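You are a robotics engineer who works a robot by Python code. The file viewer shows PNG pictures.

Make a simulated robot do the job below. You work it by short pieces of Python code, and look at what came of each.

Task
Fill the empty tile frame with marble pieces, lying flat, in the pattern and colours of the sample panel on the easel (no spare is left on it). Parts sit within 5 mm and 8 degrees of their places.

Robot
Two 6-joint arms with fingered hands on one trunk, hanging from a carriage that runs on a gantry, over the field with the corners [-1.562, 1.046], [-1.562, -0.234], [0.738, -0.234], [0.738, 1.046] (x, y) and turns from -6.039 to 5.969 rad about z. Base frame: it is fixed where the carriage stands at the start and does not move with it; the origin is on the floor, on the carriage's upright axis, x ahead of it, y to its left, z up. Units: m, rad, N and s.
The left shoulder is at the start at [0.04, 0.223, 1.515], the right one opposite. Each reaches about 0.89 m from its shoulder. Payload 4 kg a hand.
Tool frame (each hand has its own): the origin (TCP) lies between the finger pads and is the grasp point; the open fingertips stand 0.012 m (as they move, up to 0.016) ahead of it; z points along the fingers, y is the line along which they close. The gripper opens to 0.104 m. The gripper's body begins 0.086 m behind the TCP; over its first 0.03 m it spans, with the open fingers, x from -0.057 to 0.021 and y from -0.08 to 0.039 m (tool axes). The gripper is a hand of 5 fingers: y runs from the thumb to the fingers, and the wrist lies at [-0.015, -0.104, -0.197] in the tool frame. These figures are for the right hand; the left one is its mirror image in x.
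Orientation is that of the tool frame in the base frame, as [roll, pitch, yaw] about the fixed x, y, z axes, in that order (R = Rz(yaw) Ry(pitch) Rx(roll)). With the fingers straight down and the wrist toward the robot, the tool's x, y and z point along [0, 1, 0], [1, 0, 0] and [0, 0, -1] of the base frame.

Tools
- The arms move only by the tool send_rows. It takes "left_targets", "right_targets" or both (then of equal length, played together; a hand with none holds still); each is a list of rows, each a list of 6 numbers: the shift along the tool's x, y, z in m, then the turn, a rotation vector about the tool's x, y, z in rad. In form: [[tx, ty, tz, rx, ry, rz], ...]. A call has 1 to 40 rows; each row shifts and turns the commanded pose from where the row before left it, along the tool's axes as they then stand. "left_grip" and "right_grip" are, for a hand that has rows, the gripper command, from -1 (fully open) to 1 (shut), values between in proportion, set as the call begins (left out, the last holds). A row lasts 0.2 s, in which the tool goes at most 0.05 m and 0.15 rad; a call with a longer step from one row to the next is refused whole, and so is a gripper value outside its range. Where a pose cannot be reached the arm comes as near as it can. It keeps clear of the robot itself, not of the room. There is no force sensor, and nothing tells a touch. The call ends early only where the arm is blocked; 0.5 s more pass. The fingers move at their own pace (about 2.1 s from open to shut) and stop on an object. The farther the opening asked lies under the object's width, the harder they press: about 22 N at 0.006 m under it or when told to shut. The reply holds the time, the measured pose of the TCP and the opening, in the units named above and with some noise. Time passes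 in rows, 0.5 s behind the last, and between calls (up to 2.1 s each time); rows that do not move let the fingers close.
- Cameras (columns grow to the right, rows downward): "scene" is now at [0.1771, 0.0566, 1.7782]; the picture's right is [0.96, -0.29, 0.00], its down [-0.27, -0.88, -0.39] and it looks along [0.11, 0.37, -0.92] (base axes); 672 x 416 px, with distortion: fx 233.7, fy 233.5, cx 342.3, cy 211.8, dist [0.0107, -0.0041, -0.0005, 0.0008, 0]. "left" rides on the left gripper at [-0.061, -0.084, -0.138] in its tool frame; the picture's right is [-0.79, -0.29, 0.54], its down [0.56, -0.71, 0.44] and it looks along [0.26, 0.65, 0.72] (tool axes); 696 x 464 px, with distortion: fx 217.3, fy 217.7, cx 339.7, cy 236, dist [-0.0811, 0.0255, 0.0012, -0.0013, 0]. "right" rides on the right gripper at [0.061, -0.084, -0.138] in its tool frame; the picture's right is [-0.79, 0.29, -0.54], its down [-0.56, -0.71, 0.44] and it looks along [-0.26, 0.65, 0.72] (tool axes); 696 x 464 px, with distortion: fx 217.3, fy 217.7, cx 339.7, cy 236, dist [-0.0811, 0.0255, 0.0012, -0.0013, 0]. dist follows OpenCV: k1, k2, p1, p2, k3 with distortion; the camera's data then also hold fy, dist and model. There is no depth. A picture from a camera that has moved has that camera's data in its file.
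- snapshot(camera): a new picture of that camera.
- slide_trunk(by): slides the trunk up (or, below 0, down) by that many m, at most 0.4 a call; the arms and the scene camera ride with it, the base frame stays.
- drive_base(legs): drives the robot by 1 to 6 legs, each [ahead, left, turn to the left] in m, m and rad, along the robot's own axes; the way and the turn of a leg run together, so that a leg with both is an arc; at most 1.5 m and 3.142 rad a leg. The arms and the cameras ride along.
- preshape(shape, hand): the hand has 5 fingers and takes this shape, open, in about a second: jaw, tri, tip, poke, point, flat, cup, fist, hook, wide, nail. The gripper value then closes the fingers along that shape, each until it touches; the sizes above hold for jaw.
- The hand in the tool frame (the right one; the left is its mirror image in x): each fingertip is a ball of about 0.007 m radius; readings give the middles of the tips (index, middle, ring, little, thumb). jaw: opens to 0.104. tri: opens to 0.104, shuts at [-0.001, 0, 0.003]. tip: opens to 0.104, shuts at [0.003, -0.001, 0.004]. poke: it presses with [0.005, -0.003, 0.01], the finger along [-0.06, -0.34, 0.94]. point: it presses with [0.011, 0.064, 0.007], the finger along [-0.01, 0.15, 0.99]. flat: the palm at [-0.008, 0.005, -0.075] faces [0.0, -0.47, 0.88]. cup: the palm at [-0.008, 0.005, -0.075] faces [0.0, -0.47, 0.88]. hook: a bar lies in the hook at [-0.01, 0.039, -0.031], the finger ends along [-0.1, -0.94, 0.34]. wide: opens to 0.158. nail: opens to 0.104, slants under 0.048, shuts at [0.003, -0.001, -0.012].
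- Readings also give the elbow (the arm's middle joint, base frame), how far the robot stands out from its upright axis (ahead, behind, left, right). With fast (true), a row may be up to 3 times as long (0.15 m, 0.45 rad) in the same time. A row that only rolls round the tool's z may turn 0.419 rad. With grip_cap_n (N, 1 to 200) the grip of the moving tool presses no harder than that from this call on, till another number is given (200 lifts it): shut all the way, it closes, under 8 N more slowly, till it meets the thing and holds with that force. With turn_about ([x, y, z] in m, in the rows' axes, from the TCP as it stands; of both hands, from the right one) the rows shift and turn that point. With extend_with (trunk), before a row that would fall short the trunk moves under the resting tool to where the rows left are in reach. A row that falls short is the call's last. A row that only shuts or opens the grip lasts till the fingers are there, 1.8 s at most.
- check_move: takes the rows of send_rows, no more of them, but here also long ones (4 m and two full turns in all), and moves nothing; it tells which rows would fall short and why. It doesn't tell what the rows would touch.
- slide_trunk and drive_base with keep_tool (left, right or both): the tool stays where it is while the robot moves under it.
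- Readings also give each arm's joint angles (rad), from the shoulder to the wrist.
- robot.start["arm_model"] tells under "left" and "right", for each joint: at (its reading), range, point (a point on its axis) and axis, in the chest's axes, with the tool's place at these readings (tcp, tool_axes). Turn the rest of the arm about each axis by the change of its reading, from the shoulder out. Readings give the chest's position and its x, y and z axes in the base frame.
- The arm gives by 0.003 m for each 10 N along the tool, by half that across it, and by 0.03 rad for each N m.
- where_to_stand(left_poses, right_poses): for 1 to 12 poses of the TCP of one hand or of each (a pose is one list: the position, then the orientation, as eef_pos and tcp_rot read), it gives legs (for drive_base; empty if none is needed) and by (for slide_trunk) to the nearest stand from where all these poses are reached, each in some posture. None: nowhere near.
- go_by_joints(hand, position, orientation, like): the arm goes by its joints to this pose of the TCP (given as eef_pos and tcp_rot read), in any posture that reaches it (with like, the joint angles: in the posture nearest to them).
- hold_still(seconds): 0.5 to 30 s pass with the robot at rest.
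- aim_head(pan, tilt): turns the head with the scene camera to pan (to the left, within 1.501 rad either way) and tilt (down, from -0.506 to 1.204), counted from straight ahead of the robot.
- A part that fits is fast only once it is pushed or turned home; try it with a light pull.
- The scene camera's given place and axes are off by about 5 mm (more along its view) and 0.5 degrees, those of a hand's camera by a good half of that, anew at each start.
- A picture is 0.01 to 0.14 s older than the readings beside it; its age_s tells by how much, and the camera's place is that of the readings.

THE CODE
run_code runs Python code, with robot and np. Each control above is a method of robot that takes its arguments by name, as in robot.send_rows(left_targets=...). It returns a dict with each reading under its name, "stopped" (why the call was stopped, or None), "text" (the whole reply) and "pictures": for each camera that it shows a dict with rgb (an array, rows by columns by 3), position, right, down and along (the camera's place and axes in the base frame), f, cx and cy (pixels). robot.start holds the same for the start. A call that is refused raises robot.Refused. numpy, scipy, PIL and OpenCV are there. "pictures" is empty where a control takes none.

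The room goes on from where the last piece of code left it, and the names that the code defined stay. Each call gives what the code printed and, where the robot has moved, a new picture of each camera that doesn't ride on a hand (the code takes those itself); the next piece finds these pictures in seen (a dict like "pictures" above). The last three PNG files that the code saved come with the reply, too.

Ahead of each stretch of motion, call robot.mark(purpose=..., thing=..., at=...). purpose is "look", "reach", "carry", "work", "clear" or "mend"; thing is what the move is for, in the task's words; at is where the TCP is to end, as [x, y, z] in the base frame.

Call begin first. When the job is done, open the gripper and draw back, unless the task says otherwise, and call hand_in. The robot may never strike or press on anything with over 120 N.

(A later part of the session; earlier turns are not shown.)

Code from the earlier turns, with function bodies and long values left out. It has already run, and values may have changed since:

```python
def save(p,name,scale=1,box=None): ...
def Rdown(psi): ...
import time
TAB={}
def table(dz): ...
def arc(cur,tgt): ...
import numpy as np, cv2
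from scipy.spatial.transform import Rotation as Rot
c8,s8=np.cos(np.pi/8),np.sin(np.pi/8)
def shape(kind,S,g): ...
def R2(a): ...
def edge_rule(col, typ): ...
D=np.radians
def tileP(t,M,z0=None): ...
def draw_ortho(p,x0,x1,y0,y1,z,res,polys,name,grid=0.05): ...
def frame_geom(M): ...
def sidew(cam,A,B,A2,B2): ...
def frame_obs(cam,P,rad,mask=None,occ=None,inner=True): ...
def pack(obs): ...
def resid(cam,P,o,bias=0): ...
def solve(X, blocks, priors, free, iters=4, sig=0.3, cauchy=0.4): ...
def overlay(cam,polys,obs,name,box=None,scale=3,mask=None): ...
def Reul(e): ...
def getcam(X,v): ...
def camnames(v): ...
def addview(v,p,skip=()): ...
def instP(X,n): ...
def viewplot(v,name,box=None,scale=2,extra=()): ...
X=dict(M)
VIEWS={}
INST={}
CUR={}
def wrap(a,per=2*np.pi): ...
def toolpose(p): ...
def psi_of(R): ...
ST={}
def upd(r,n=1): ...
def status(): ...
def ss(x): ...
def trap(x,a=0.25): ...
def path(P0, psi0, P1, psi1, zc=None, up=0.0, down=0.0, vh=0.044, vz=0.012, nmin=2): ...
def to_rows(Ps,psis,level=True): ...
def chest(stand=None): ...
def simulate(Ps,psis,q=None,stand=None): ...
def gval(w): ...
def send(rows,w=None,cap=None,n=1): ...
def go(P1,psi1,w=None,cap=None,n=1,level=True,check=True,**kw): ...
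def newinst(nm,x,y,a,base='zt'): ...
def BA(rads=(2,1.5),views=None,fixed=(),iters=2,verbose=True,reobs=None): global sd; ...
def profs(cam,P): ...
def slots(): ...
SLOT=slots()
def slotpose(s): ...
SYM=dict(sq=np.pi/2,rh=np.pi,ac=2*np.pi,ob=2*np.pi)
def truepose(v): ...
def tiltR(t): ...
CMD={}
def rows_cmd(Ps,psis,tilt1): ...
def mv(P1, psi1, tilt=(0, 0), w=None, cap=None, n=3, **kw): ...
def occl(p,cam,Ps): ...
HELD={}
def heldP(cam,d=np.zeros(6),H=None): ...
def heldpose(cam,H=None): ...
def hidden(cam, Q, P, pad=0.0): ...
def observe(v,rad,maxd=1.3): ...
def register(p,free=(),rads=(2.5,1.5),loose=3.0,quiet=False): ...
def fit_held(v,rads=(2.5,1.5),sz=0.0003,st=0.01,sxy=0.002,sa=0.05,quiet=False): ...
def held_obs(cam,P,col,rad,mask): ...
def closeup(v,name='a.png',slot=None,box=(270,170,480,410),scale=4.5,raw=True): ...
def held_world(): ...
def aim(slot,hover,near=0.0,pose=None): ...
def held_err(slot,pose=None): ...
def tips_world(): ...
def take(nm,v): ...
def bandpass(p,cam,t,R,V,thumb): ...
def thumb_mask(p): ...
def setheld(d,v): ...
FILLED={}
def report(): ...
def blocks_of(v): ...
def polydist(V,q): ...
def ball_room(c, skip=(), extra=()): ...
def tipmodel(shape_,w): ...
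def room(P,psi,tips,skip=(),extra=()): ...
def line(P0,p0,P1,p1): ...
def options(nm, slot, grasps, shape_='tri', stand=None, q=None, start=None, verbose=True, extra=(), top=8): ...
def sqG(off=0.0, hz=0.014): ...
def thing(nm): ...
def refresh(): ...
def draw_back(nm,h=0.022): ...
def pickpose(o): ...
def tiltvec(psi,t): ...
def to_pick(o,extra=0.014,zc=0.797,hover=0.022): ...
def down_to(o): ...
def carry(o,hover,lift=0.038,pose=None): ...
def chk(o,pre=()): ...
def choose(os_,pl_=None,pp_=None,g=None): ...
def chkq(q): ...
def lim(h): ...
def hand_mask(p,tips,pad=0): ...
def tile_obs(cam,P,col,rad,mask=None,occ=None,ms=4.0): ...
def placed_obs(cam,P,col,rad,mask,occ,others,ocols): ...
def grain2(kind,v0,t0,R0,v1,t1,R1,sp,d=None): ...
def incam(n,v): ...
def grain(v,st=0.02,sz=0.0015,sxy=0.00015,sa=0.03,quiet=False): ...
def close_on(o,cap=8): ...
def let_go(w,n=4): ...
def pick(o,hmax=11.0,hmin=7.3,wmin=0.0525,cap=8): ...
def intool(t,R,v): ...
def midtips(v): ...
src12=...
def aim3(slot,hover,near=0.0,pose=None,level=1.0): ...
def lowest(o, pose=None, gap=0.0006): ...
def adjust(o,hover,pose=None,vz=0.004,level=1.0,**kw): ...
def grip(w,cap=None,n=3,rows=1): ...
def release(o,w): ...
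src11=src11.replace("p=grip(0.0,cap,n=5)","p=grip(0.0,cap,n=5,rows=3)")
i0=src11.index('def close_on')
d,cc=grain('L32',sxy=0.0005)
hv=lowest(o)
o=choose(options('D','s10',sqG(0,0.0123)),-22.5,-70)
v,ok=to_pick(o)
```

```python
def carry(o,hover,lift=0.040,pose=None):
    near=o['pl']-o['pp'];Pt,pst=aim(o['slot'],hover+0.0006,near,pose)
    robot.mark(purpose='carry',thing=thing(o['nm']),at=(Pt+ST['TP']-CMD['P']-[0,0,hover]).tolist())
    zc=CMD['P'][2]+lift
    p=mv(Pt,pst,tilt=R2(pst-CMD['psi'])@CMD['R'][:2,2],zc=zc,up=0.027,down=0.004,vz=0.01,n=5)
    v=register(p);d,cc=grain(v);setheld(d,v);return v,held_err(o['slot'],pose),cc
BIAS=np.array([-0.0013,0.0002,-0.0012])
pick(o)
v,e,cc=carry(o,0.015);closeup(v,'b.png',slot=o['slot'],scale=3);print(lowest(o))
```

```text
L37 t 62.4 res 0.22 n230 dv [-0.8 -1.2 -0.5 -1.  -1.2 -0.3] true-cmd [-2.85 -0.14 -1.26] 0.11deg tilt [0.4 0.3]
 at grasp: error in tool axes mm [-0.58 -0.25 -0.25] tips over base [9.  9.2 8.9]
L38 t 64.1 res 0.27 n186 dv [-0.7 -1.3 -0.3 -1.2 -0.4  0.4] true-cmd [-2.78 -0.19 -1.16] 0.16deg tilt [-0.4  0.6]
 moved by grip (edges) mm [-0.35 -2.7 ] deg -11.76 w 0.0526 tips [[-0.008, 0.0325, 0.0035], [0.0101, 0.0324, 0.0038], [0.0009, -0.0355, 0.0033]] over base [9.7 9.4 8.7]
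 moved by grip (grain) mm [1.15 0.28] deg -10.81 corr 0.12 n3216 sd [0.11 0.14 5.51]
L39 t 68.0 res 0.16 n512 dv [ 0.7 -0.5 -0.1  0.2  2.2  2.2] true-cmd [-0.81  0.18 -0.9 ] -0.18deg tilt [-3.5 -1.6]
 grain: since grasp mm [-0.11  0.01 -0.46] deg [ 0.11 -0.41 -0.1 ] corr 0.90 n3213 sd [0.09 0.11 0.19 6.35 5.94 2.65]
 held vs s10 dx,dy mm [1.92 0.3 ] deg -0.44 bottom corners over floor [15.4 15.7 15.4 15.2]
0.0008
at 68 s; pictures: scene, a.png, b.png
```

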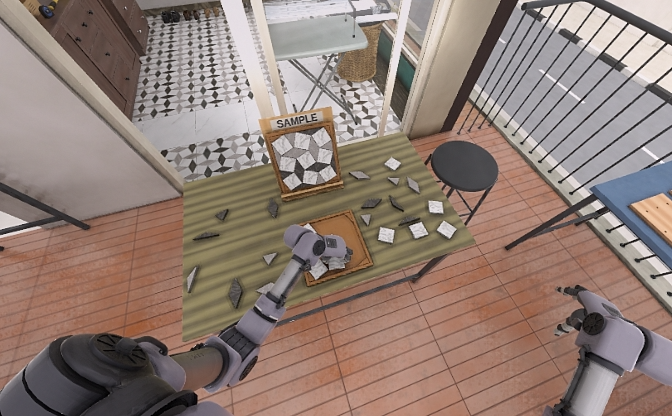

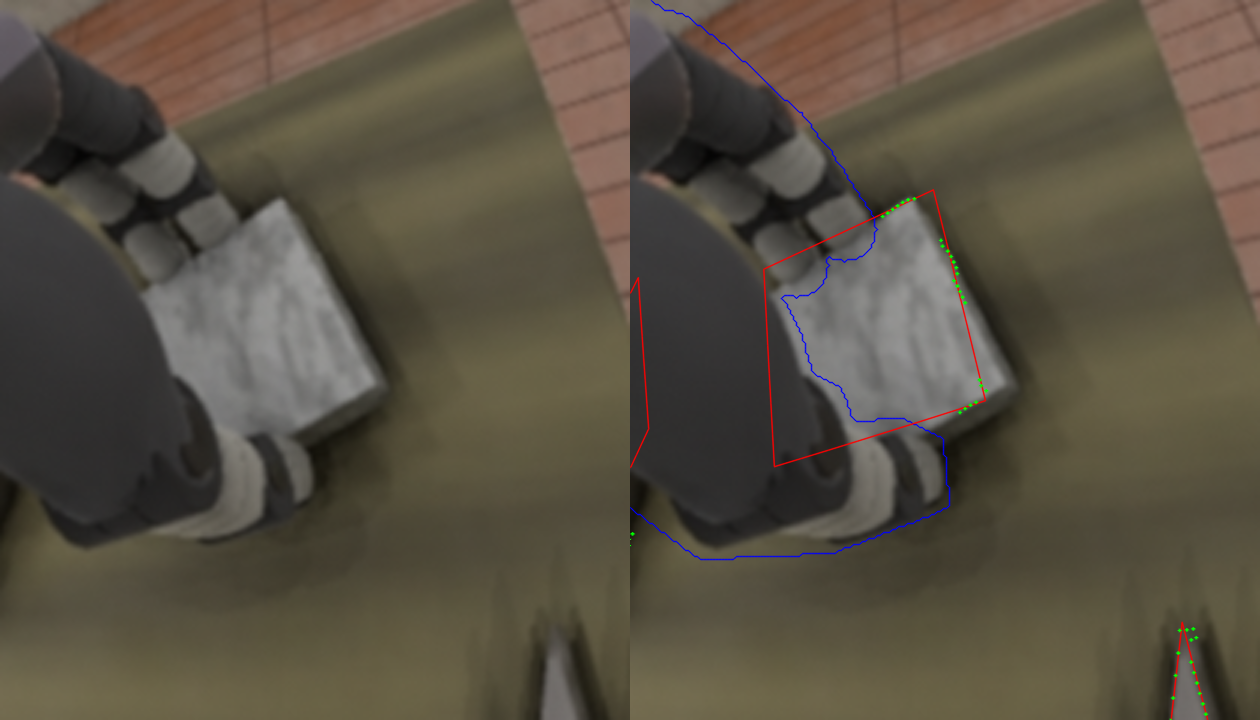

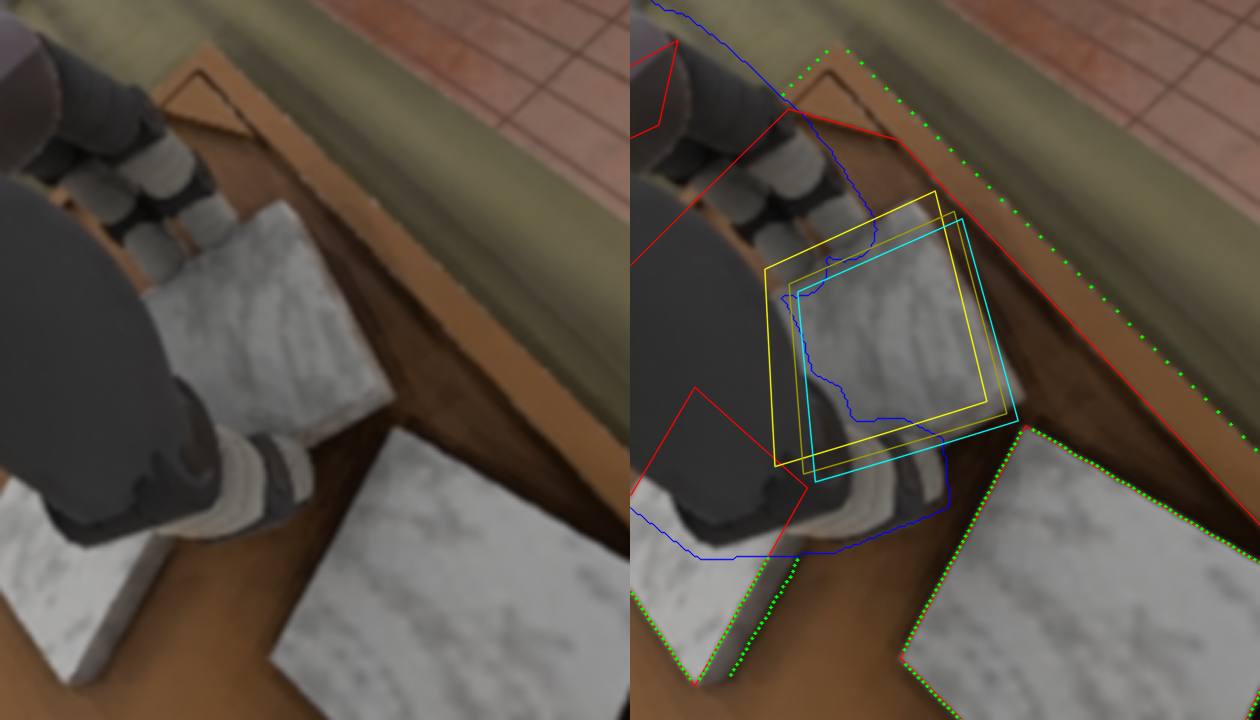

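```python
src13=r'''
def fit_gripped(o,v,n0,n):
    for a in 'xya': X[n+a]=X[n0+a]
    best=None
    for da in o.get('das',(0,)):
        d,cc,k,sd=grain2(INST[n][0],o['vh'],*incam(n0,o['vh']),v,*incam(n,v),[.003,.003,1e-5,1e-4,1e-4,.1],np.r_[0,0,0,0,0,D(da)])
        if best is None or cc>best[1]: best=(d,cc,k,sd)
    d,cc,k,sd=best;dw=R2(X[n+'a'])@d[:2];X[n+'x']+=dw[0];X[n+'y']+=dw[1];X[n+'a']+=d[5]
    print(' moved by grip (grain) mm',np.round(dw*1000,2),'deg %.2f'%np.degrees(d[5]),'corr %.2f n%d'%(cc,k),'sd',np.round(sd[[0,1,5]]*1000,2))
    return cc
def close_on(o,cap=8):
    nm=o['nm'];p=grip(0.0,cap,n=5,rows=3);p['low']=True;n0=CUR[nm];CUR[nm]=None
    v=register(p);n=newinst(nm,X[n0+'x'],X[n0+'y'],X[n0+'a'],INST[n0][2]);VIEWS[v]['inst'][nm]=n;VIEWS[v]['skip'].add(nm)
    print(' w',ST['rd']['left_grip_width'],'tips',np.array(ST['rd']['left_fingertips'])[[0,1,4]].tolist(),'over base',np.round((tips_world()[[0,1,4],2]-X[INST[n][2]])*1000,1))
    o['cc']=fit_gripped(o,v,n0,n);o['n0'],o['n'],o['vg']=n0,n,v
    take(nm,v);return v
def pick(o,hmax=11.0,hmin=7.3,wmin=0.052,cap=8,ccmin=0.75):
    v,e=down_to(o);k=[0,1,4] if ST['rd']['left_shape']=='tri' else [0,4]
    h=(tips_world()[k,2]-X['zt'])*1000
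    if np.abs(e[:2]).max()>o.get('tol',0.0025) or h.max()>hmax or h.min()<hmin:
        v,e=down_to(o);h=(tips_world()[k,2]-X['zt'])*1000
    assert np.abs(e[:2]).max()<0.003 and h.max()<hmax+0.2
    v=close_on(o,cap);closeup(v,'a.png',scale=3)
    assert ST['rd']['left_grip_width']>wmin and o['cc']>ccmin
'''
open('vis13.py','w').write(src13);exec(src13)
n0=VIEWS['L36']['inst']['D'];n=VIEWS['L38']['inst']['D'];VIEWS['L38']['skip'].add('D');VIEWS['L38']['obs'].pop(n,None)
cc=fit_gripped(o,'L38',n0,n);CUR['D']=n;take('D','L38')
d,cc=grain('L39');setheld(d,'L39');held_err('s10');closeup('L39','b.png',slot='s10',scale=3)
```

```text
moved by grip (grain) mm [-0.9   2.06] deg 0.78 corr 0.88 n2967 sd [0.04 0.07 2.63]
 grain: since grasp mm [-0.07  0.04 -0.58] deg [-0.1   0.03 -0.08] corr 0.97 n2892 sd [0.07 0.11 0.19 4.55 5.04 1.95]
 held vs s10 dx,dy mm [-2.45  2.22] deg 12.12 bottom corners over floor [15.2 15.2 15.4 15.3]
at 68 s; pictures: b.png
```

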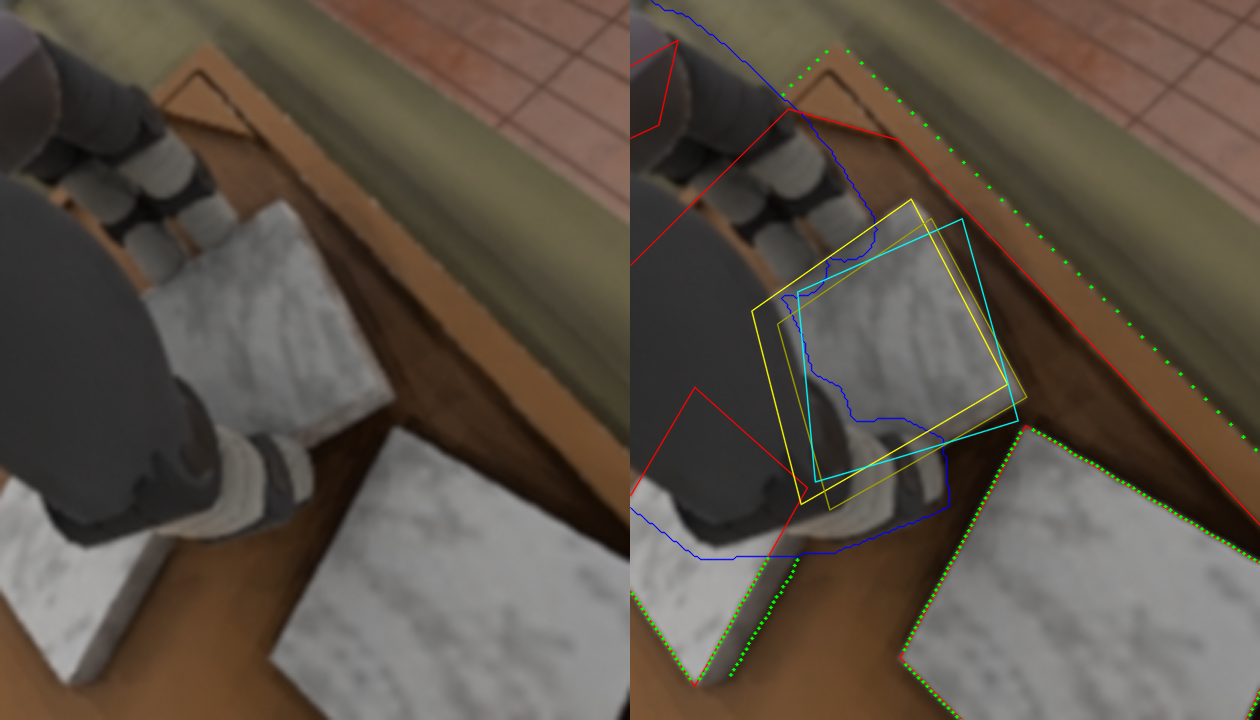

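```python
_path=path
def path(P0,psi0,P1,psi1,zc=None,first=False,**kw):
    if not first: return _path(P0,psi0,P1,psi1,zc=zc,**kw)
    # set the small offset right first, then sink straight
    P0=np.array(P0,float);P1=np.array(P1,float);dz=P1[2]-P0[2];n=int(max(2,np.ceil(abs(dz)/kw.get('vz',0.004))))
    P=np.tile(P1,(n+1,1));P[0,2]=P0[2]+dz*0.04;P[1:,2]=P0[2]+dz*trap(np.arange(1,n+1)/n,0.2);return P,np.full(n+1,psi1)
def rows_cmd(Ps,psis,tilt1,quick=False):
    P,R=CMD['P'].copy(),CMD['R'].copy();rows=[];n=len(Ps);t0=R[:2,2].copy()
    for k,(Pn,ps) in enumerate(zip(Ps,psis)):
        Rn=tiltR(t0+(np.array(tilt1)-t0)*(1 if quick else (k+1)/n))@Rdown(ps)
        rows.append(np.r_[R.T@(Pn-P),Rot.from_matrix(R.T@Rn).as_rotvec()].tolist());P,R=Pn,Rn
    return rows,P,R
def mv(P1,psi1,tilt=(0,0),w=None,cap=None,n=3,**kw):
    ps0=psi_of(CMD['R']);ps0=CMD['psi']+wrap(ps0-CMD['psi'])
    Ps,psis=path(CMD['P'],ps0,P1,psi1,**kw)
    sm=simulate(Ps,psis);assert sm is not None,'no ik'
    rows,P,R=rows_cmd(Ps,psis,tilt,kw.get('first',False))
    q0_=ST['q'].copy();p=send(rows,w,cap,n);CMD.update(P=P,R=R,psi=psi1);p['cmd']=dict(CMD);p['dq']=ST['q']-q0_;p['rows']=len(rows)
    return p
def adjust(o,hover,pose=None,vz=0.004,level=1.0,first=False,**kw):
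    Pt,pst,tl,_,_=aim3(o['slot'],hover,0,pose,level)
    p=mv(Pt,pst,tilt=tl,vz=vz,n=4,**({'first':True} if first else {}))
    v=register(p);d,cc=grain(v,**kw);setheld(d,v);e=held_err(o['slot'],pose)
    return v,e,cc
v,e,cc=adjust(o,0.0145,level=0)
assert np.abs(e[:2]).max()<0.0015 and abs(e[2])<D(1.5) and cc>0.85
v,e,cc=adjust(o,0.001,first=True,level=0);closeup(v,'b.png',slot='s10',scale=3)
```

```text
L40 t 68.9 res 0.17 n477 dv [ 0.6  0.5  0.6  0.3 -0.6  0.4] true-cmd [-1.13 -0.02 -1.52] 0.03deg tilt [-3.2  2.7]
 grain: since grasp mm [-0.07  0.06 -0.5 ] deg [ 0.23 -0.07  0.03] corr 0.97 n2892 sd [0.07 0.11 0.19 4.49 5.1  1.94]
 held vs s10 dx,dy mm [-0.4  -0.11] deg 0.31 bottom corners over floor [13.8 14.2 14.1 13.7]
L41 t 70.1 res 0.19 n462 dv [0.7 0.4 0.6 0.8 0.2 0.4] true-cmd [-1.63  0.   -0.39] -0.09deg tilt [-3.3  1.2]
 grain: since grasp mm [-0.06  0.05 -0.49] deg [ 0.24 -0.12  0.03] corr 0.97 n2893 sd [0.07 0.12 0.19 4.44 5.07 1.94]
 held vs s10 dx,dy mm [-0.48  0.01] deg -0.12 bottom corners over floor [2.  2.4 2.3 1.9]
at 70 s; pictures: scene, b.png
```

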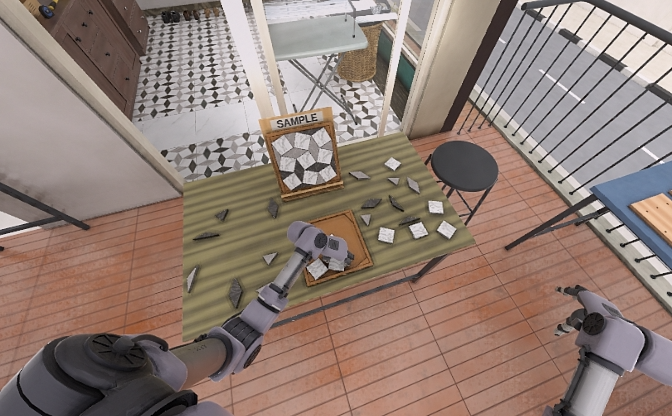

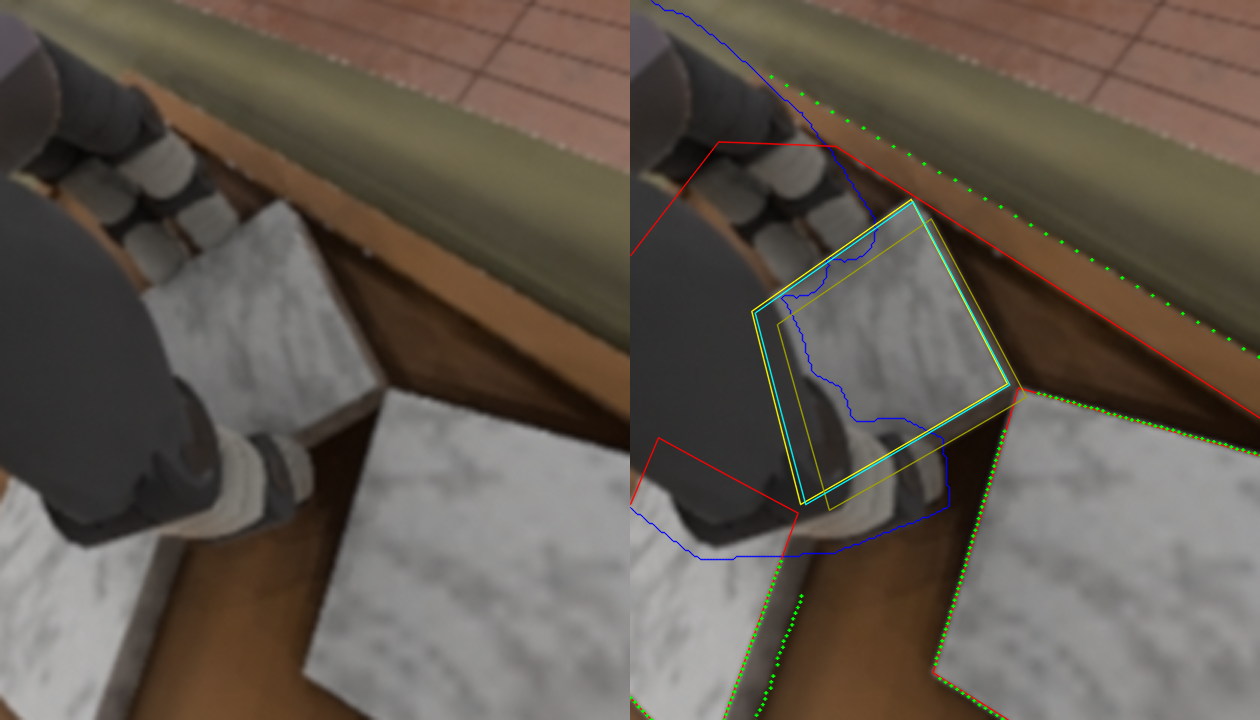

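```python
v,e,cc=adjust(o,0.0006,level=0)
v=release(o,0.063);v=draw_back(o['nm']);BA((1.5,),reobs=list(VIEWS)[-12:]);refresh();report();closeup(v,'b.png',slot=o['slot'],scale=3)
```

```text
L42 t 70.7 res 0.19 n460 dv [ 0.3 -0.6  0.6  0.1 -0.2  2. ] true-cmd [-2.16 -0.12 -0.52] -0.23deg tilt [-3.9  1.1]
 grain: since grasp mm [-0.06  0.05 -0.5 ] deg [ 0.18 -0.11  0.02] corr 0.97 n2893 sd [0.07 0.11 0.19 4.44 5.02 1.94]
 held vs s10 dx,dy mm [-0.51 -0.12] deg -0.15 bottom corners over floor [0.3 0.7 0.6 0.2]
L43 t 72.2 res 0.18 n526 dv [ 0.4 -0.6  0.4 -0.3 -0.4  2.1] true-cmd [-2.02 -0.18 -0.69] -0.23deg tilt [-3.4  1.2]
 moved on release (edges) mm [0.03 0.13] deg -0.15
 moved on release (grain) mm [-0.1  0.1] deg -0.44 corr 0.92 n2902
L44 t 73.3 res 0.17 n550 dv [-0.9 -1.1 -0.5  0.1 -0.8  2.2] true-cmd [-1.   -0.37 -1.32] -0.25deg tilt [-3.5  3.1]
 since release mm [-0.11 -0.86] deg -0.20
res 28691 0.14835719784759738
zt 746.25(0.48) th 12.21(0.03) S 59.72(0.08) g 1.89(0.05) fx 452.95(0.28) fy 312.70(0.30) fa 1.99(0.82) hi 117.91(0.09) ho 127.69(0.10) zr 760.56(0.49) zf 754.45(0.49) ck 60.68(0.09) zw 753.86(0.49) Lm0 -1.36(0.33) Lm1 1.29(0.30) Lm2 3.33(0.38) Lm3 5.85(0.49) Lm4 -0.46(0.44) Lm5 2.10(0.61) Lbias 239.54(6.20)
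L37 [-0.67 -0.27 -0.28 -0.76 -0.4  -0.84]
L38 [-0.53 -0.18 -0.24 -0.57 -0.04 -0.74]
L39 [ 0.51 -0.23 -0.35  0.1   2.07  1.56]
L40 [ 0.45  0.74  0.25  0.69 -0.69 -0.61]
L41 [ 0.6   0.67  0.28  1.2   0.12 -0.5 ]
L42 [ 0.24 -0.3   0.29  0.49 -0.29  1.23]
L43 [ 0.3  -0.28  0.04  0.13 -0.4   1.25]
L44 [-0.98 -0.79 -0.8   0.38 -0.85  1.24]
s11 A dx,dy mm [0.27 0.4 ] deg 0.23
s02 B dx,dy mm [-0.31  0.45] deg -0.09
s00 C dx,dy mm [ 0.46 -0.32] deg -0.35
s10 D dx,dy mm [-0.52 -0.36] deg -0.81
at 73 s; pictures: scene, b.png
```

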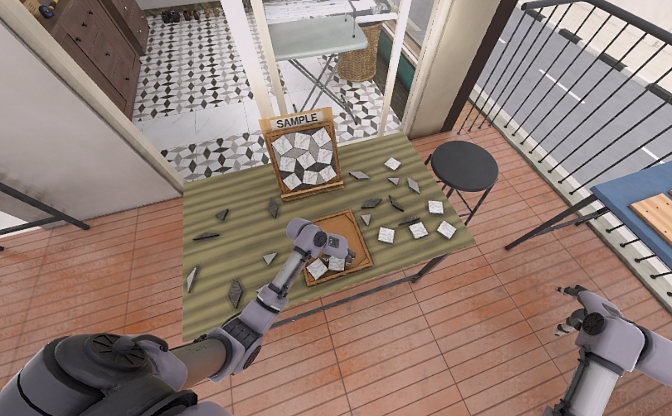

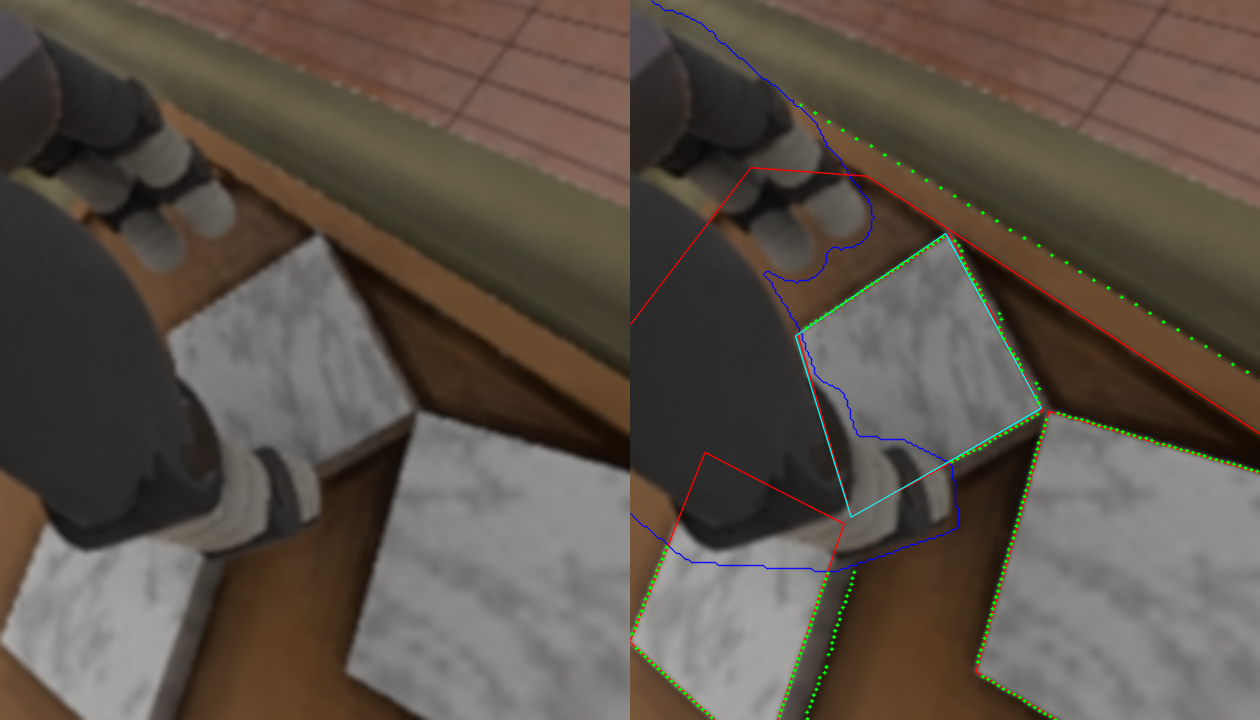

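```python
def rhG(hz=0.0135):
    G=[];w=X['S']*np.sin(np.pi/4)-X['g']
    for a,sg in ((67.5,-1),(112.5,1),(-112.5,-1),(-67.5,1)):
        ga=D(a);G.append(('rh%d'%a,ga,R2(ga)@[0,sg*0.0025-0.0005],w,hz))
    return G
def obG(hz=0.0135):
    V=shape('ob',X['S'],X['g']);f=V[0,0]-0.009*np.tan(np.pi/8)+0.007/c8;t=V[1,0]-0.007
    G=[('obA',0.,np.array([(f+t)/2,-0.0009]),f-t-0.014,hz)]
    G.append(('obB',np.pi,np.array([(V[0,0]+V[1,0])/2,0.0005]),V[0,0]-V[1,0],hz));return G
def acG(hz=0.0135):
    V=shape('ac',X['S'],X['g']);G=[]
    for k in (1,2):
        a,b=V[k-1]-V[k],V[(k+1)%3]-V[k];u=-(a/np.linalg.norm(a)+b/np.linalg.norm(b));u/=np.linalg.norm(u)
        L=np.linalg.norm(V[1]-V[2])*c8/np.cos(np.pi/16)+0.007/np.cos(np.pi/16);b_=0.0013;ga=np.arctan2(u[1],u[0])
        G.append(('ac%d'%k,ga,V[k]-u*(L+b_)/2+R2(ga)@[0,-0.0008],L-b_-0.014,hz))
    f=V[0,0]-0.0045;t=V[1,0]-0.007;G.append(('ac0',0.,np.array([(f+t)/2,-0.0006]),f-t-0.014,hz));return G
def GR(nm): return {'sq':lambda:sqG(0,0.0123),'rh':rhG,'ob':obG,'ac':acG}[INST[nm][0]]()
ims=[]
for kind,Gs in (('rh',rhG()),('ob',obG()),('ac',acG())):
    for G in Gs:
        im=np.full((300,300,3),255,np.uint8);f=lambda V:np.round(np.c_[150+V[:,0]*2500,150-V[:,1]*2500]).astype(np.int32)
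        cv2.polylines(im,[f(shape(kind,X['S'],X['g']))],True,(0,0,0))
        for t in tipmodel('tri',G[3]-0.001):
            q=G[2]+(Rdown(G[1])@t)[:2];cv2.circle(im,tuple(int(a) for a in f(q[None])[0]),17,(255,0,0))
        cv2.putText(im,'%s %.1f'%(G[0],G[3]*1000),(5,15),0,0.5,(0,0,255));ims.append(im)
save(np.concatenate([np.concatenate(ims[i*3:i*3+3],1) for i in range(3)],0),'a.png')
lo,hi=lim('left');lo=lo+0.05;hi=hi-0.05;hi[4]=-0.2
xs=np.arange(-0.15,0.751,0.03);ys=np.arange(0.06,0.841,0.03);ps=np.arange(-180,180,15)
G=np.array([(x,y,p) for x in xs for y in ys for p in ps])
RR=np.tile(np.array([Rdown(np.radians(p)) for p in ps]),(len(xs)*len(ys),1,1))
for dz in (-0.61,-0.585,-0.56,-0.535,-0.51): TAB[dz]=table(dz)
```

```text
at 73 s; pictures: a.png
```

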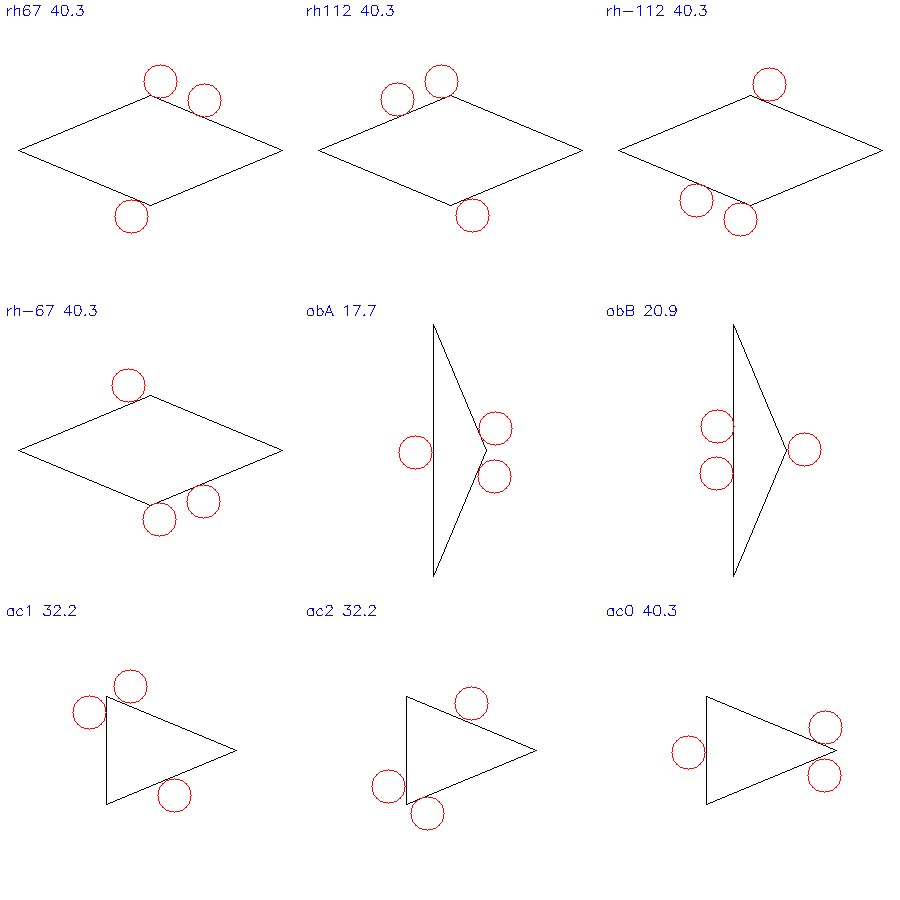

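```python
from scipy.optimize import linear_sum_assignment
TT={1.347:TAB[-0.585]&TAB[-0.56]&TAB[-0.535],1.372:TAB[-0.61]&TAB[-0.585]&TAB[-0.56],1.322:TAB[-0.56]&TAB[-0.535]&TAB[-0.51]}
def cands(nms,slots_,bad=('obB','ac0')):
    C=[]
    for nm in nms:
        n=CUR[nm];kind,col,_=INST[nm]
        for s in slots_:
            if SLOT[s][:2]!=(kind,col): continue
            sp=slotpose(s)
            for Gr in GR(nm):
                if Gr[0] in bad: continue
                for k in range(int(round(2*np.pi/SYM[kind]))):
                    a=sp[2]+k*SYM[kind];pl_=a+Gr[1]
                    if s in('s01','s21') and abs(wrap(pl_-D(67.5),np.pi))>0.1: continue
                    if s=='s12' and abs(wrap(pl_+D(22.5),np.pi))>0.1: continue
                    C.append((nm,s,Gr[0],np.array([X[n+'x'],X[n+'y']])+R2(X[n+'a'])@Gr[2],X[n+'a']+Gr[1],sp[:2]+R2(a)@Gr[2],pl_))
    return C
def feas(C,stands,z):
    T=TT[z];A=np.array([np.r_[c[3],c[4],c[5],c[6]] for c in C]);st=np.array(stands);hd=st[:,2:3]
    p0=wrap(A[:,2]-hd-0.2)+0.2;p1=wrap(A[:,5]-hd-0.2)+0.2;ok=np.ones((len(st),len(C)),bool)
    for h in np.linspace(0,1,6):
        P=A[:,0:2]*(1-h)+A[:,3:5]*h;dx=P[:,0]-st[:,0:1];dy=P[:,1]-st[:,1:2];a=dx*np.cos(hd)+dy*np.sin(hd);l=-dx*np.sin(hd)+dy*np.cos(hd)
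        i=np.round((a-xs[0])/0.03).astype(int);j=np.round((l-ys[0])/0.03).astype(int);k=np.round((np.degrees(p0*(1-h)+p1*h)+180)/15).astype(int)%24
        ok&=(i>=0)&(i<len(xs))&(j>=0)&(j<len(ys))&T[np.clip(i,0,len(xs)-1),np.clip(j,0,len(ys)-1),k]
    return ok,np.abs(p1-p0)
def search(nms,slots_,top=8,ymax=0.0,bad=('obB','ac0'),xr=(-0.2,0.735),hr=(-20,101)):
    C=cands(nms,slots_,bad);stands=[(x,y,D(h)) for x in np.arange(*xr,0.03) for y in np.arange(-0.225,ymax+1e-3,0.03) for h in np.arange(*hr,10)]
    pi=np.array([nms.index(c[0]) for c in C]);si=np.array([slots_.index(c[1]) for c in C]);res=[]
    for z in TT:
        ok,rot=feas(C,stands,z)
        for k,st in enumerate(stands):
            if ok[k].sum()==0: continue
            W=np.zeros((len(nms),len(slots_)));np.maximum.at(W,(pi[ok[k]],si[ok[k]]),1-0.03*rot[k][ok[k]])
            a,b=linear_sum_assignment(-W);res.append((W[a,b].sum()+0.002*ok[k].sum(),np.round([st[0],st[1],np.degrees(st[2]),z],3).tolist(),[nms[i]+'>'+slots_[j] for i,j in zip(a,b) if W[i,j]>0]))
    res.sort(key=lambda r:-r[0])
    for r_ in res[:top]: print('%.2f'%r_[0],r_[1],' '.join(r_[2]))
    return res
SQ=['s01','s12','s20','s21','s22'];CS=[s for s in SLOT if s[0]!='s']
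t0=time.time()
_=search(list('EFGHI'),SQ,xr=(0.3,0.736));print()
_=search(list('EFGHI')+['rg2','rg3','rd3','ag2','ag3','od2','od3'],SQ+CS,xr=(0.3,0.736));print()
_=search(['rg2','rg3','rd3','ag2','ag3','od2','od3'],CS,xr=(0.3,0.736));print()
_=search(['rg1','rd1','ag1','ad1','od1','og1'],CS,xr=(-0.2,0.5));print(time.time()-t0)
```

```text
4.16 [0.51, -0.195, 20.0, 1.372] E>s12 F>s20 G>s22 H>s21
4.15 [0.6, -0.225, 30.0, 1.372] E>s12 F>s20 G>s22 H>s21
4.15 [0.57, -0.195, 30.0, 1.372] E>s12 F>s20 G>s22 H>s21
4.14 [0.63, -0.225, 30.0, 1.372] E>s12 F>s20 G>s22 H>s21
4.13 [0.57, -0.225, 20.0, 1.372] E>s01 F>s20 G>s22 H>s12
4.13 [0.48, -0.225, 10.0, 1.372] E>s12 F>s20 G>s22 H>s21
4.13 [0.6, -0.225, 30.0, 1.347] E>s12 F>s20 G>s22 H>s21
4.13 [0.51, -0.225, 20.0, 1.372] E>s12 F>s22 G>s20 H>s21

9.99 [0.33, -0.045, 0.0, 1.372] E>s01 F>s20 G>s22 H>s21 rg2>UL rg3>UR rd3>LR ag2>aT ag3>aR od3>oT
9.96 [0.42, -0.075, 10.0, 1.372] E>s20 F>s01 G>s22 H>s21 rg2>UL rg3>UR rd3>LR ag2>aT ag3>aR od3>oT
9.93 [0.42, -0.165, 10.0, 1.347] E>s22 F>s12 G>s20 H>s21 rg2>UL rg3>UR rd3>LR ag2>aT ag3>aR od3>oB
9.92 [0.33, -0.045, 0.0, 1.347] E>s21 F>s20 G>s22 H>s01 rg2>UL rg3>UR rd3>LR ag2>aR ag3>aB od3>oT
9.89 [0.51, -0.165, 20.0, 1.372] E>s20 F>s01 G>s22 H>s21 rg2>UR rg3>UL rd3>LR ag2>aT ag3>aR od3>oT
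9.88 [0.48, -0.135, 20.0, 1.372] E>s20 F>s01 G>s22 H>s21 rg2>UR rg3>UL rd3>LR ag2>aT ag3>aR od3>oT
9.88 [0.51, -0.135, 20.0, 1.372] E>s20 F>s01 G>s22 H>s21 rg2>UR rg3>UL rd3>LR ag2>aT ag3>aR od3>oT
9.88 [0.45, -0.135, 10.0, 1.372] E>s22 F>s12 G>s20 H>s21 rg2>UR rg3>UL rd3>LR ag2>aT ag3>aR od3>oT

5.90 [0.33, -0.045, 0.0, 1.372] rg2>UL rg3>UR rd3>LR ag2>aT ag3>aR od3>oT
5.90 [0.39, -0.075, 10.0, 1.372] rg2>UL rg3>UR rd3>LR ag2>aT ag3>aR od3>oT
5.89 [0.36, -0.045, 0.0, 1.372] rg2>UL rg3>UR rd3>LR ag2>aT ag3>aR od3>oT
5.89 [0.42, -0.075, 10.0, 1.372] rg2>UL rg3>UR rd3>LR ag2>aT ag3>aR od3>oT
5.88 [0.42, -0.165, 10.0, 1.347] rg2>UL rg3>UR rd3>LR ag2>aT ag3>aR od3>oB
5.85 [0.39, -0.105, 10.0, 1.347] rg2>UL rg3>UR rd3>LR ag2>aR ag3>aB od3>oT
5.85 [0.36, -0.015, 0.0, 1.372] rg2>UL rg3>UR rd3>LR ag2>aR ag3>aB od3>oT
5.85 [0.72, -0.135, 50.0, 1.372] rg2>UL rg3>UR rd3>LR ag2>aT ag3>aR od2>oT

4.86 [0.01, -0.105, 10.0, 1.372] rg1>UL rd1>LL ag1>aB ad1>aL og1>oL
4.82 [-0.02, -0.135, 10.0, 1.372] rg1>UR rd1>LL ag1>aB ad1>aL og1>oL
4.82 [-0.05, -0.135, 10.0, 1.372] rg1>UR rd1>LL ag1>aB ad1>aL og1>oL
3.97 [-0.02, -0.195, 10.0, 1.372] rg1>UL rd1>LL ag1>aB od1>oB
3.96 [-0.11, -0.105, -10.0, 1.372] rg1>UL rd1>LL ag1>aB ad1>aL
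3.96 [-0.05, -0.045, 0.0, 1.372] rg1>UL rd1>LL ag1>aB ad1>aL
3.96 [-0.11, -0.105, 0.0, 1.347] rg1>UL rd1>LL ag1>aB ad1>aL
3.96 [-0.08, -0.105, 0.0, 1.372] rg1>UL rd1>LL ag1>aB ad1>aL
1.851062536239624
at 73 s; pictures: none, as the robot has not moved
```

```python
_=search(list('EFGHI'),SQ,xr=(0.2,0.736),ymax=0.14,hr=(-50,101),top=6);print()
_=search(['I'],SQ,xr=(0.2,0.736),ymax=0.14,hr=(-50,101),top=6);print()
_=search(['I','rg2','rg3','rd3','ag2','ag3','od2','od3'],SQ+CS,xr=(0.2,0.736),ymax=0.14,hr=(-50,101),top=8);print()
_=search(['od2','od3'],CS,xr=(0.2,0.736),ymax=0.14,hr=(-50,101),top=6);print()
_=search(['od2','od3'],CS,xr=(0.2,0.736),ymax=0.14,hr=(-50,101),top=6,bad=());print()
_=search(['rd1','rd2','ag1','ad1','od1','og1'],CS,xr=(-0.3,0.5),ymax=0.14,hr=(-50,101),top=6);print()
_=search(['rd1','rd2','ag1','ad1','od1','og1'],CS,xr=(-0.3,0.5),ymax=0.14,hr=(-50,101),top=6,bad=('ac0',));print()
```

```text
5.04 [0.26, 0.105, -10.0, 1.347] E>s01 F>s21 G>s20 H>s12 I>s22
5.04 [0.29, 0.105, -10.0, 1.372] E>s01 F>s21 G>s20 H>s12 I>s22
4.15 [0.5, -0.225, 20.0, 1.372] E>s12 F>s20 G>s22 H>s21
4.15 [0.62, -0.225, 30.0, 1.372] E>s12 F>s20 G>s22 H>s21
4.14 [0.47, -0.195, 10.0, 1.372] E>s12 F>s20 G>s22 H>s21
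4.14 [0.59, -0.225, 30.0, 1.372] E>s12 F>s20 G>s22 H>s21

1.02 [0.62, -0.045, 40.0, 1.347] I>s22
1.02 [0.65, -0.015, 40.0, 1.372] I>s22
1.02 [0.71, -0.105, 40.0, 1.372] I>s20
1.02 [0.62, -0.015, 40.0, 1.347] I>s22
1.02 [0.56, -0.015, 30.0, 1.347] I>s22
1.02 [0.65, -0.075, 40.0, 1.347] I>s22

6.90 [0.38, -0.015, 0.0, 1.372] I>s22 rg2>UL rg3>UR rd3>LR ag2>aT ag3>aR od3>oT
6.85 [0.35, -0.015, 0.0, 1.347] I>s22 rg2>UL rg3>UR rd3>LR ag2>aR ag3>aB od3>oT
6.79 [0.29, 0.045, -10.0, 1.372] I>s22 rg2>UR rg3>UL rd3>LR ag2>aR ag3>aB od3>oT
6.77 [0.41, -0.045, 0.0, 1.372] I>s21 rg2>UL rg3>UR rd3>LR ag2>aT ag3>aR od3>oT
6.75 [0.29, 0.075, -10.0, 1.372] I>s22 rg2>UR rg3>UL rd3>LR ag2>aR ag3>aT od3>oT
6.74 [0.32, 0.075, -10.0, 1.372] I>s22 rg2>UR rg3>UL rd3>LR ag2>aR ag3>aT od3>oT
6.01 [0.71, -0.075, 50.0, 1.372] I>s22 rg2>UL rg3>UR rd3>LR ag2>aT ag3>aR
6.00 [0.65, -0.075, 40.0, 1.372] I>s20 rg2>UL rg3>UR rd3>LR ag2>aT ag3>aR

1.00 [0.23, -0.165, -10.0, 1.347] od3>oB
1.00 [0.23, -0.135, -20.0, 1.347] od3>oB
1.00 [0.23, -0.135, -10.0, 1.347] od3>oB
1.00 [0.26, -0.195, 0.0, 1.347] od3>oB
1.00 [0.26, -0.165, 0.0, 1.347] od3>oB
1.00 [0.29, -0.195, 0.0, 1.347] od3>oB

2.01 [0.23, 0.135, -40.0, 1.372] od2>oR od3>oB
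2.01 [0.5, -0.165, 20.0, 1.372] od2>oR od3>oB
2.01 [0.2, 0.135, -40.0, 1.347] od2>oR od3>oB
2.01 [0.23, 0.015, -10.0, 1.347] od2>oR od3>oB
2.01 [0.23, 0.135, -40.0, 1.347] od2>oR od3>oB
2.01 [0.29, -0.015, 0.0, 1.347] od2>oR od3>oB

4.83 [-0.12, 0.015, -10.0, 1.372] rd1>LL rd2>LR ag1>aB ad1>aL og1>oL
4.82 [-0.03, -0.135, 10.0, 1.372] rd1>LR rd2>LL ag1>aB ad1>aL og1>oL
3.93 [0.15, -0.135, 10.0, 1.372] rd1>LR rd2>LL ag1>aB ad1>aL
3.93 [0.18, -0.135, 10.0, 1.372] rd1>LR rd2>LL ag1>aB ad1>aL
3.93 [0.06, -0.105, 0.0, 1.372] rd1>LR rd2>LL ag1>aB ad1>aL
3.93 [0.09, -0.135, 10.0, 1.372] rd1>LR rd2>LL ag1>aB ad1>aL

4.92 [0.03, -0.105, 0.0, 1.372] rd1>LR rd2>LL ag1>aB ad1>aL od1>oB
4.92 [-0.06, -0.075, 0.0, 1.372] rd1>LR rd2>LL ag1>aB ad1>aL od1>oB
4.91 [-0.0, -0.135, 10.0, 1.372] rd1>LR rd2>LL ag1>aB ad1>aL od1>oB
4.91 [-0.12, -0.075, -10.0, 1.372] rd1>LR rd2>LL ag1>aB ad1>aL od1>oB
4.90 [-0.03, -0.135, 10.0, 1.347] rd1>LR rd2>LL ag1>aB ad1>aL od1>oB
4.90 [-0.09, -0.105, 0.0, 1.372] rd1>LR rd2>LL ag1>aB ad1>aL od1>oB
at 73 s; pictures: none, as the robot has not moved
```

```python
_=search(list('EFGH'),['s01','s12','s20','s21'],xr=(0.2,0.736),ymax=0.14,hr=(-50,101),top=6);print()
_=search(['I','rg2','rg3','rd3','ag2','ag3','od2','od3'],SQ+CS,xr=(0.2,0.736),ymax=0.14,hr=(-50,101),top=8,bad=('ac0',));print()
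_=search(list('EFGHI')+['rg2','rg3','rd3','ag2','ag3','od2','od3'],SQ+CS,xr=(0.2,0.736),ymax=0.14,hr=(-50,101),top=8,bad=('ac0',));print()
_=search(['rd1','rg1','ag1','ad1','od1','og1'],CS,xr=(-0.3,0.5),ymax=0.14,hr=(-50,101),top=6,bad=('ac0',));print()
```

```text
4.11 [0.5, -0.225, 20.0, 1.372] E>s12 F>s01 G>s20 H>s21
4.11 [0.62, -0.225, 30.0, 1.372] E>s12 F>s01 G>s20 H>s21
4.10 [0.56, -0.225, 20.0, 1.372] E>s12 F>s01 G>s20 H>s21
4.10 [0.65, -0.195, 30.0, 1.372] E>s12 F>s01 G>s20 H>s21
4.10 [0.65, -0.225, 30.0, 1.372] E>s12 F>s01 G>s20 H>s21
4.09 [0.5, -0.195, 20.0, 1.372] E>s12 F>s01 G>s20 H>s21

8.00 [0.47, -0.075, 20.0, 1.347] I>s20 rg2>UL rg3>UR rd3>LR ag2>aT ag3>aR od2>oR od3>oB
7.99 [0.38, -0.015, 0.0, 1.372] I>s22 rg2>UL rg3>UR rd3>LR ag2>aT ag3>aR od2>oR od3>oB
7.99 [0.41, -0.015, 10.0, 1.372] I>s22 rg2>UL rg3>UR rd3>LR ag2>aT ag3>aR od2>oR od3>oB
7.95 [0.38, -0.015, 10.0, 1.347] I>s22 rg2>UL rg3>UR rd3>LR ag2>aR ag3>aB od2>oR od3>oB
7.95 [0.35, -0.015, 0.0, 1.347] I>s22 rg2>UL rg3>UR rd3>LR ag2>aR ag3>aB od2>oR od3>oB
7.95 [0.47, -0.015, 20.0, 1.372] I>s22 rg2>UL rg3>UR rd3>LR ag2>aR ag3>aB od2>oR od3>oB
7.95 [0.44, -0.015, 20.0, 1.372] I>s22 rg2>UL rg3>UR rd3>LR ag2>aR ag3>aB od2>oR od3>oB
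7.95 [0.23, 0.045, -20.0, 1.347] I>s22 rg2>UL rg3>UR rd3>LR ag2>aR ag3>aB od2>oR od3>oB

11.05 [0.32, -0.045, 0.0, 1.372] E>s01 F>s20 G>s22 H>s21 rg2>UL rg3>UR rd3>LR ag2>aR ag3>aB od2>oR od3>oB
11.02 [0.56, -0.165, 30.0, 1.372] E>s21 F>s20 G>s22 H>s12 rg2>UR rg3>UL rd3>LR ag2>aT ag3>aR od2>oR od3>oB
11.02 [0.32, -0.045, 0.0, 1.347] E>s21 F>s20 G>s22 H>s01 rg2>UL rg3>UR rd3>LR ag2>aR ag3>aB od2>oR od3>oB
11.01 [0.29, 0.015, -10.0, 1.372] E>s01 F>s21 G>s22 H>s20 rg2>UL rg3>UR rd3>LR ag2>aR ag3>aB od2>oR od3>oB
10.99 [0.56, -0.135, 30.0, 1.372] E>s21 F>s22 G>s20 H>s12 rg2>UR rg3>UL rd3>LR ag2>aT ag3>aR od2>oR od3>oB
10.99 [0.41, -0.015, 10.0, 1.372] E>s20 F>s21 G>s01 I>s22 rg2>UL rg3>UR rd3>LR ag2>aT ag3>aR od2>oR od3>oB
10.98 [0.41, -0.045, 10.0, 1.372] E>s20 F>s21 G>s22 H>s01 rg2>UL rg3>UR rd3>LR ag2>aT ag3>aR od2>oR od3>oB
10.98 [0.47, -0.105, 20.0, 1.372] E>s20 F>s22 G>s21 H>s01 rg2>UL rg3>UR rd3>LR ag2>aT ag3>aR od2>oR od3>oB

4.96 [-0.12, -0.105, -10.0, 1.372] rd1>LL rg1>UL ag1>aB ad1>aL od1>oB
4.96 [-0.12, -0.075, -10.0, 1.372] rd1>LL rg1>UL ag1>aB ad1>aL od1>oB
4.95 [-0.09, -0.105, 0.0, 1.372] rd1>LL rg1>UL ag1>aB ad1>aL od1>oB
4.95 [-0.06, -0.075, 0.0, 1.372] rd1>LL rg1>UL ag1>aB ad1>aL od1>oB
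4.95 [-0.09, -0.105, 0.0, 1.347] rd1>LL rg1>UL ag1>aB ad1>aL od1>oB
4.95 [-0.03, -0.135, 10.0, 1.347] rd1>LL rg1>UL ag1>aB ad1>aL od1>oB
at 73 s; pictures: none, as the robot has not moved
```

```python
st=(0.57,-0.195,D(27),1.372)
c0,R0_=chest();c1,R1_=chest(st)
Pn=c1+R1_@R0_.T@(CMD['P']-c0);psn=CMD['psi']+st[2]-np.arctan2(R0_[1,0],R0_[0,0]);print(Pn,np.degrees(psn))
for nm in 'EFGH':
    for s_ in ('s12','s01','s20','s21'):
        os_=options(nm,s_,sqG(0,0.0123),stand=st,start=(Pn,psn),verbose=False)
        os_=[q for q in os_ if q['r2'][0]>-3.8 and (s_=='s20' or q['r2'][0]>0.5)]
        print(nm,s_,' | '.join('%.0f>%.0f tr%.1f m%.2f sv%.3f r%s,%s'%(np.degrees(q['pp']),np.degrees(q['pl']),q['travel'],q['margin'],q['sv'],q['r1'][0],q['r2'][0]) for q in os_[:3]))
```

```text
[0.87892943 0.17404283 0.81584177] -36.18660407735359
E s12 -32>-22 tr6.3 m0.30 sv0.051 r36.1,8.4 | 58>158 tr8.3 m0.23 sv0.092 r29.9,1.7 | 148>158 tr10.2 m0.04 sv0.091 r32.6,1.7
E s01 -32>-112 tr5.5 m0.30 sv0.059 r36.1,2.1 | 58>-112 tr14.2 m0.23 sv0.034 r29.9,2.1 | 148>-112 tr23.3 m0.04 sv0.014 r32.6,2.1
E s20 58>113 tr6.5 m0.23 sv0.102 r29.9,-3.2 | -32>113 tr9.5 m0.25 sv0.082 r36.1,-3.2 | 148>113 tr9.6 m0.04 sv0.106 r32.6,-3.2
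E s21 -32>-112 tr5.1 m0.21 sv0.086 r36.1,16.6 | 58>68 tr6.2 m0.23 sv0.078 r29.9,9.9 | -32>68 tr8.4 m0.27 sv0.060 r36.1,9.9
F s12 2>-22 tr8.1 m0.25 sv0.045 r25.1,8.4 | 2>158 tr8.1 m0.25 sv0.092 r25.1,1.7 | -88>-22 tr9.0 m0.18 sv0.054 r-2.8,8.4
F s01 2>-112 tr7.1 m0.25 sv0.059 r25.1,2.1 | -88>-112 tr7.2 m0.11 sv0.058 r-2.8,2.1 | 92>-112 tr17.2 m0.01 sv0.049 r-2.4,2.1
F s20 2>113 tr6.7 m0.24 sv0.106 r25.1,-3.2 | 92>113 tr7.8 m0.01 sv0.106 r-2.4,-3.2 | -88>113 tr12.8 m0.18 sv0.073 r-2.8,-3.2
F s21 -88>-112 tr5.2 m0.08 sv0.073 r-2.8,16.6 | 2>68 tr6.2 m0.25 sv0.078 r25.1,9.9 | 2>-112 tr6.3 m0.21 sv0.086 r25.1,16.6
G s12 -59>-22 tr8.6 m0.23 sv0.054 r44.4,8.4 | 31>158 tr9.1 m0.02 sv0.092 r34.5,1.7 | -59>158 tr11.5 m0.23 sv0.067 r44.4,1.7
G s01 -59>-112 tr7.1 m0.23 sv0.058 r44.4,2.1 | 31>-112 tr11.1 m0.02 sv0.059 r34.5,2.1
G s20 31>113 tr7.3 m0.01 sv0.101 r34.5,-3.2 | -59>113 tr10.0 m0.23 sv0.067 r44.4,-3.2
G s21 -59>-112 tr5.4 m0.15 sv0.067 r44.4,16.6 | 31>68 tr7.1 m0.02 sv0.078 r34.5,9.9 | -59>68 tr9.7 m0.23 sv0.067 r44.4,9.9
H s12 -24>-22 tr8.4 m0.26 sv0.042 r307.5,8.4 | 66>158 tr10.1 m0.12 sv0.081 r27.5,1.7 | -24>158 tr10.6 m0.26 sv0.042 r307.5,1.7
H s01 -24>-112 tr7.6 m0.26 sv0.042 r307.5,2.1 | 66>-112 tr14.6 m0.12 sv0.059 r27.5,2.1
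H s20 66>113 tr8.2 m0.12 sv0.081 r27.5,-3.2 | -24>113 tr9.4 m0.25 sv0.042 r307.5,-3.2
H s21 -24>-112 tr6.2 m0.21 sv0.042 r307.5,16.6 | -24>68 tr9.0 m0.26 sv0.042 r307.5,9.9 | 66>68 tr9.0 m0.12 sv0.078 r27.5,9.9
at 73 s; pictures: none, as the robot has not moved
```

```python
def stand_now():
    c,Rch=chest();return (c[0],c[1],np.arctan2(Rch[1,0],Rch[0,0]),c[2])
def rebase(r,before):
    # the commanded pose rides with the robot
    TP0,TR0,C0=before;p=upd(r,4);p['cmd']=None;del p['cmd'];v=register(p,rads=(3,2,1.5),quiet=True)
    dps=wrap(psi_of(ST['TR'])-psi_of(TR0));Rz=Rot.from_euler('z',dps).as_matrix()
    CMD.update(P=ST['TP']+Rz@(C0['P']-TP0),R=Rz@C0['R'],psi=C0['psi']+dps)
    print(v,'dv',np.round([X[v+'d%d'%k]*1000 for k in range(6)],1),'stand',np.round(stand_now(),3),'TCP',np.round(ST['TP'],4),'psi %.1f'%np.degrees(CMD['psi']),r['stopped']);return v
def relocate(st,dz=0):
    before=(ST['TP'].copy(),ST['TR'].copy(),dict(CMD));cur=stand_now()
    if dz>0: r=robot.slide_trunk(by=dz);assert not r['stopped']
    r=robot.drive_base(legs=[arc(cur[:3],st[:3])])
    return rebase(r,before)
robot.mark(purpose='reach',thing='white square marble piece',at=[0.879,0.174,0.816])
v=relocate(st,0.025);viewplot(v,'a.png');
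```

```text
L45 dv [-0.5  0.3 -0.6  0.2  1.9  5.2] stand [ 0.573 -0.193  0.469  1.367] TCP [0.8803 0.1768 0.8134] psi -36.0 None
at 77 s; pictures: scene, a.png
```

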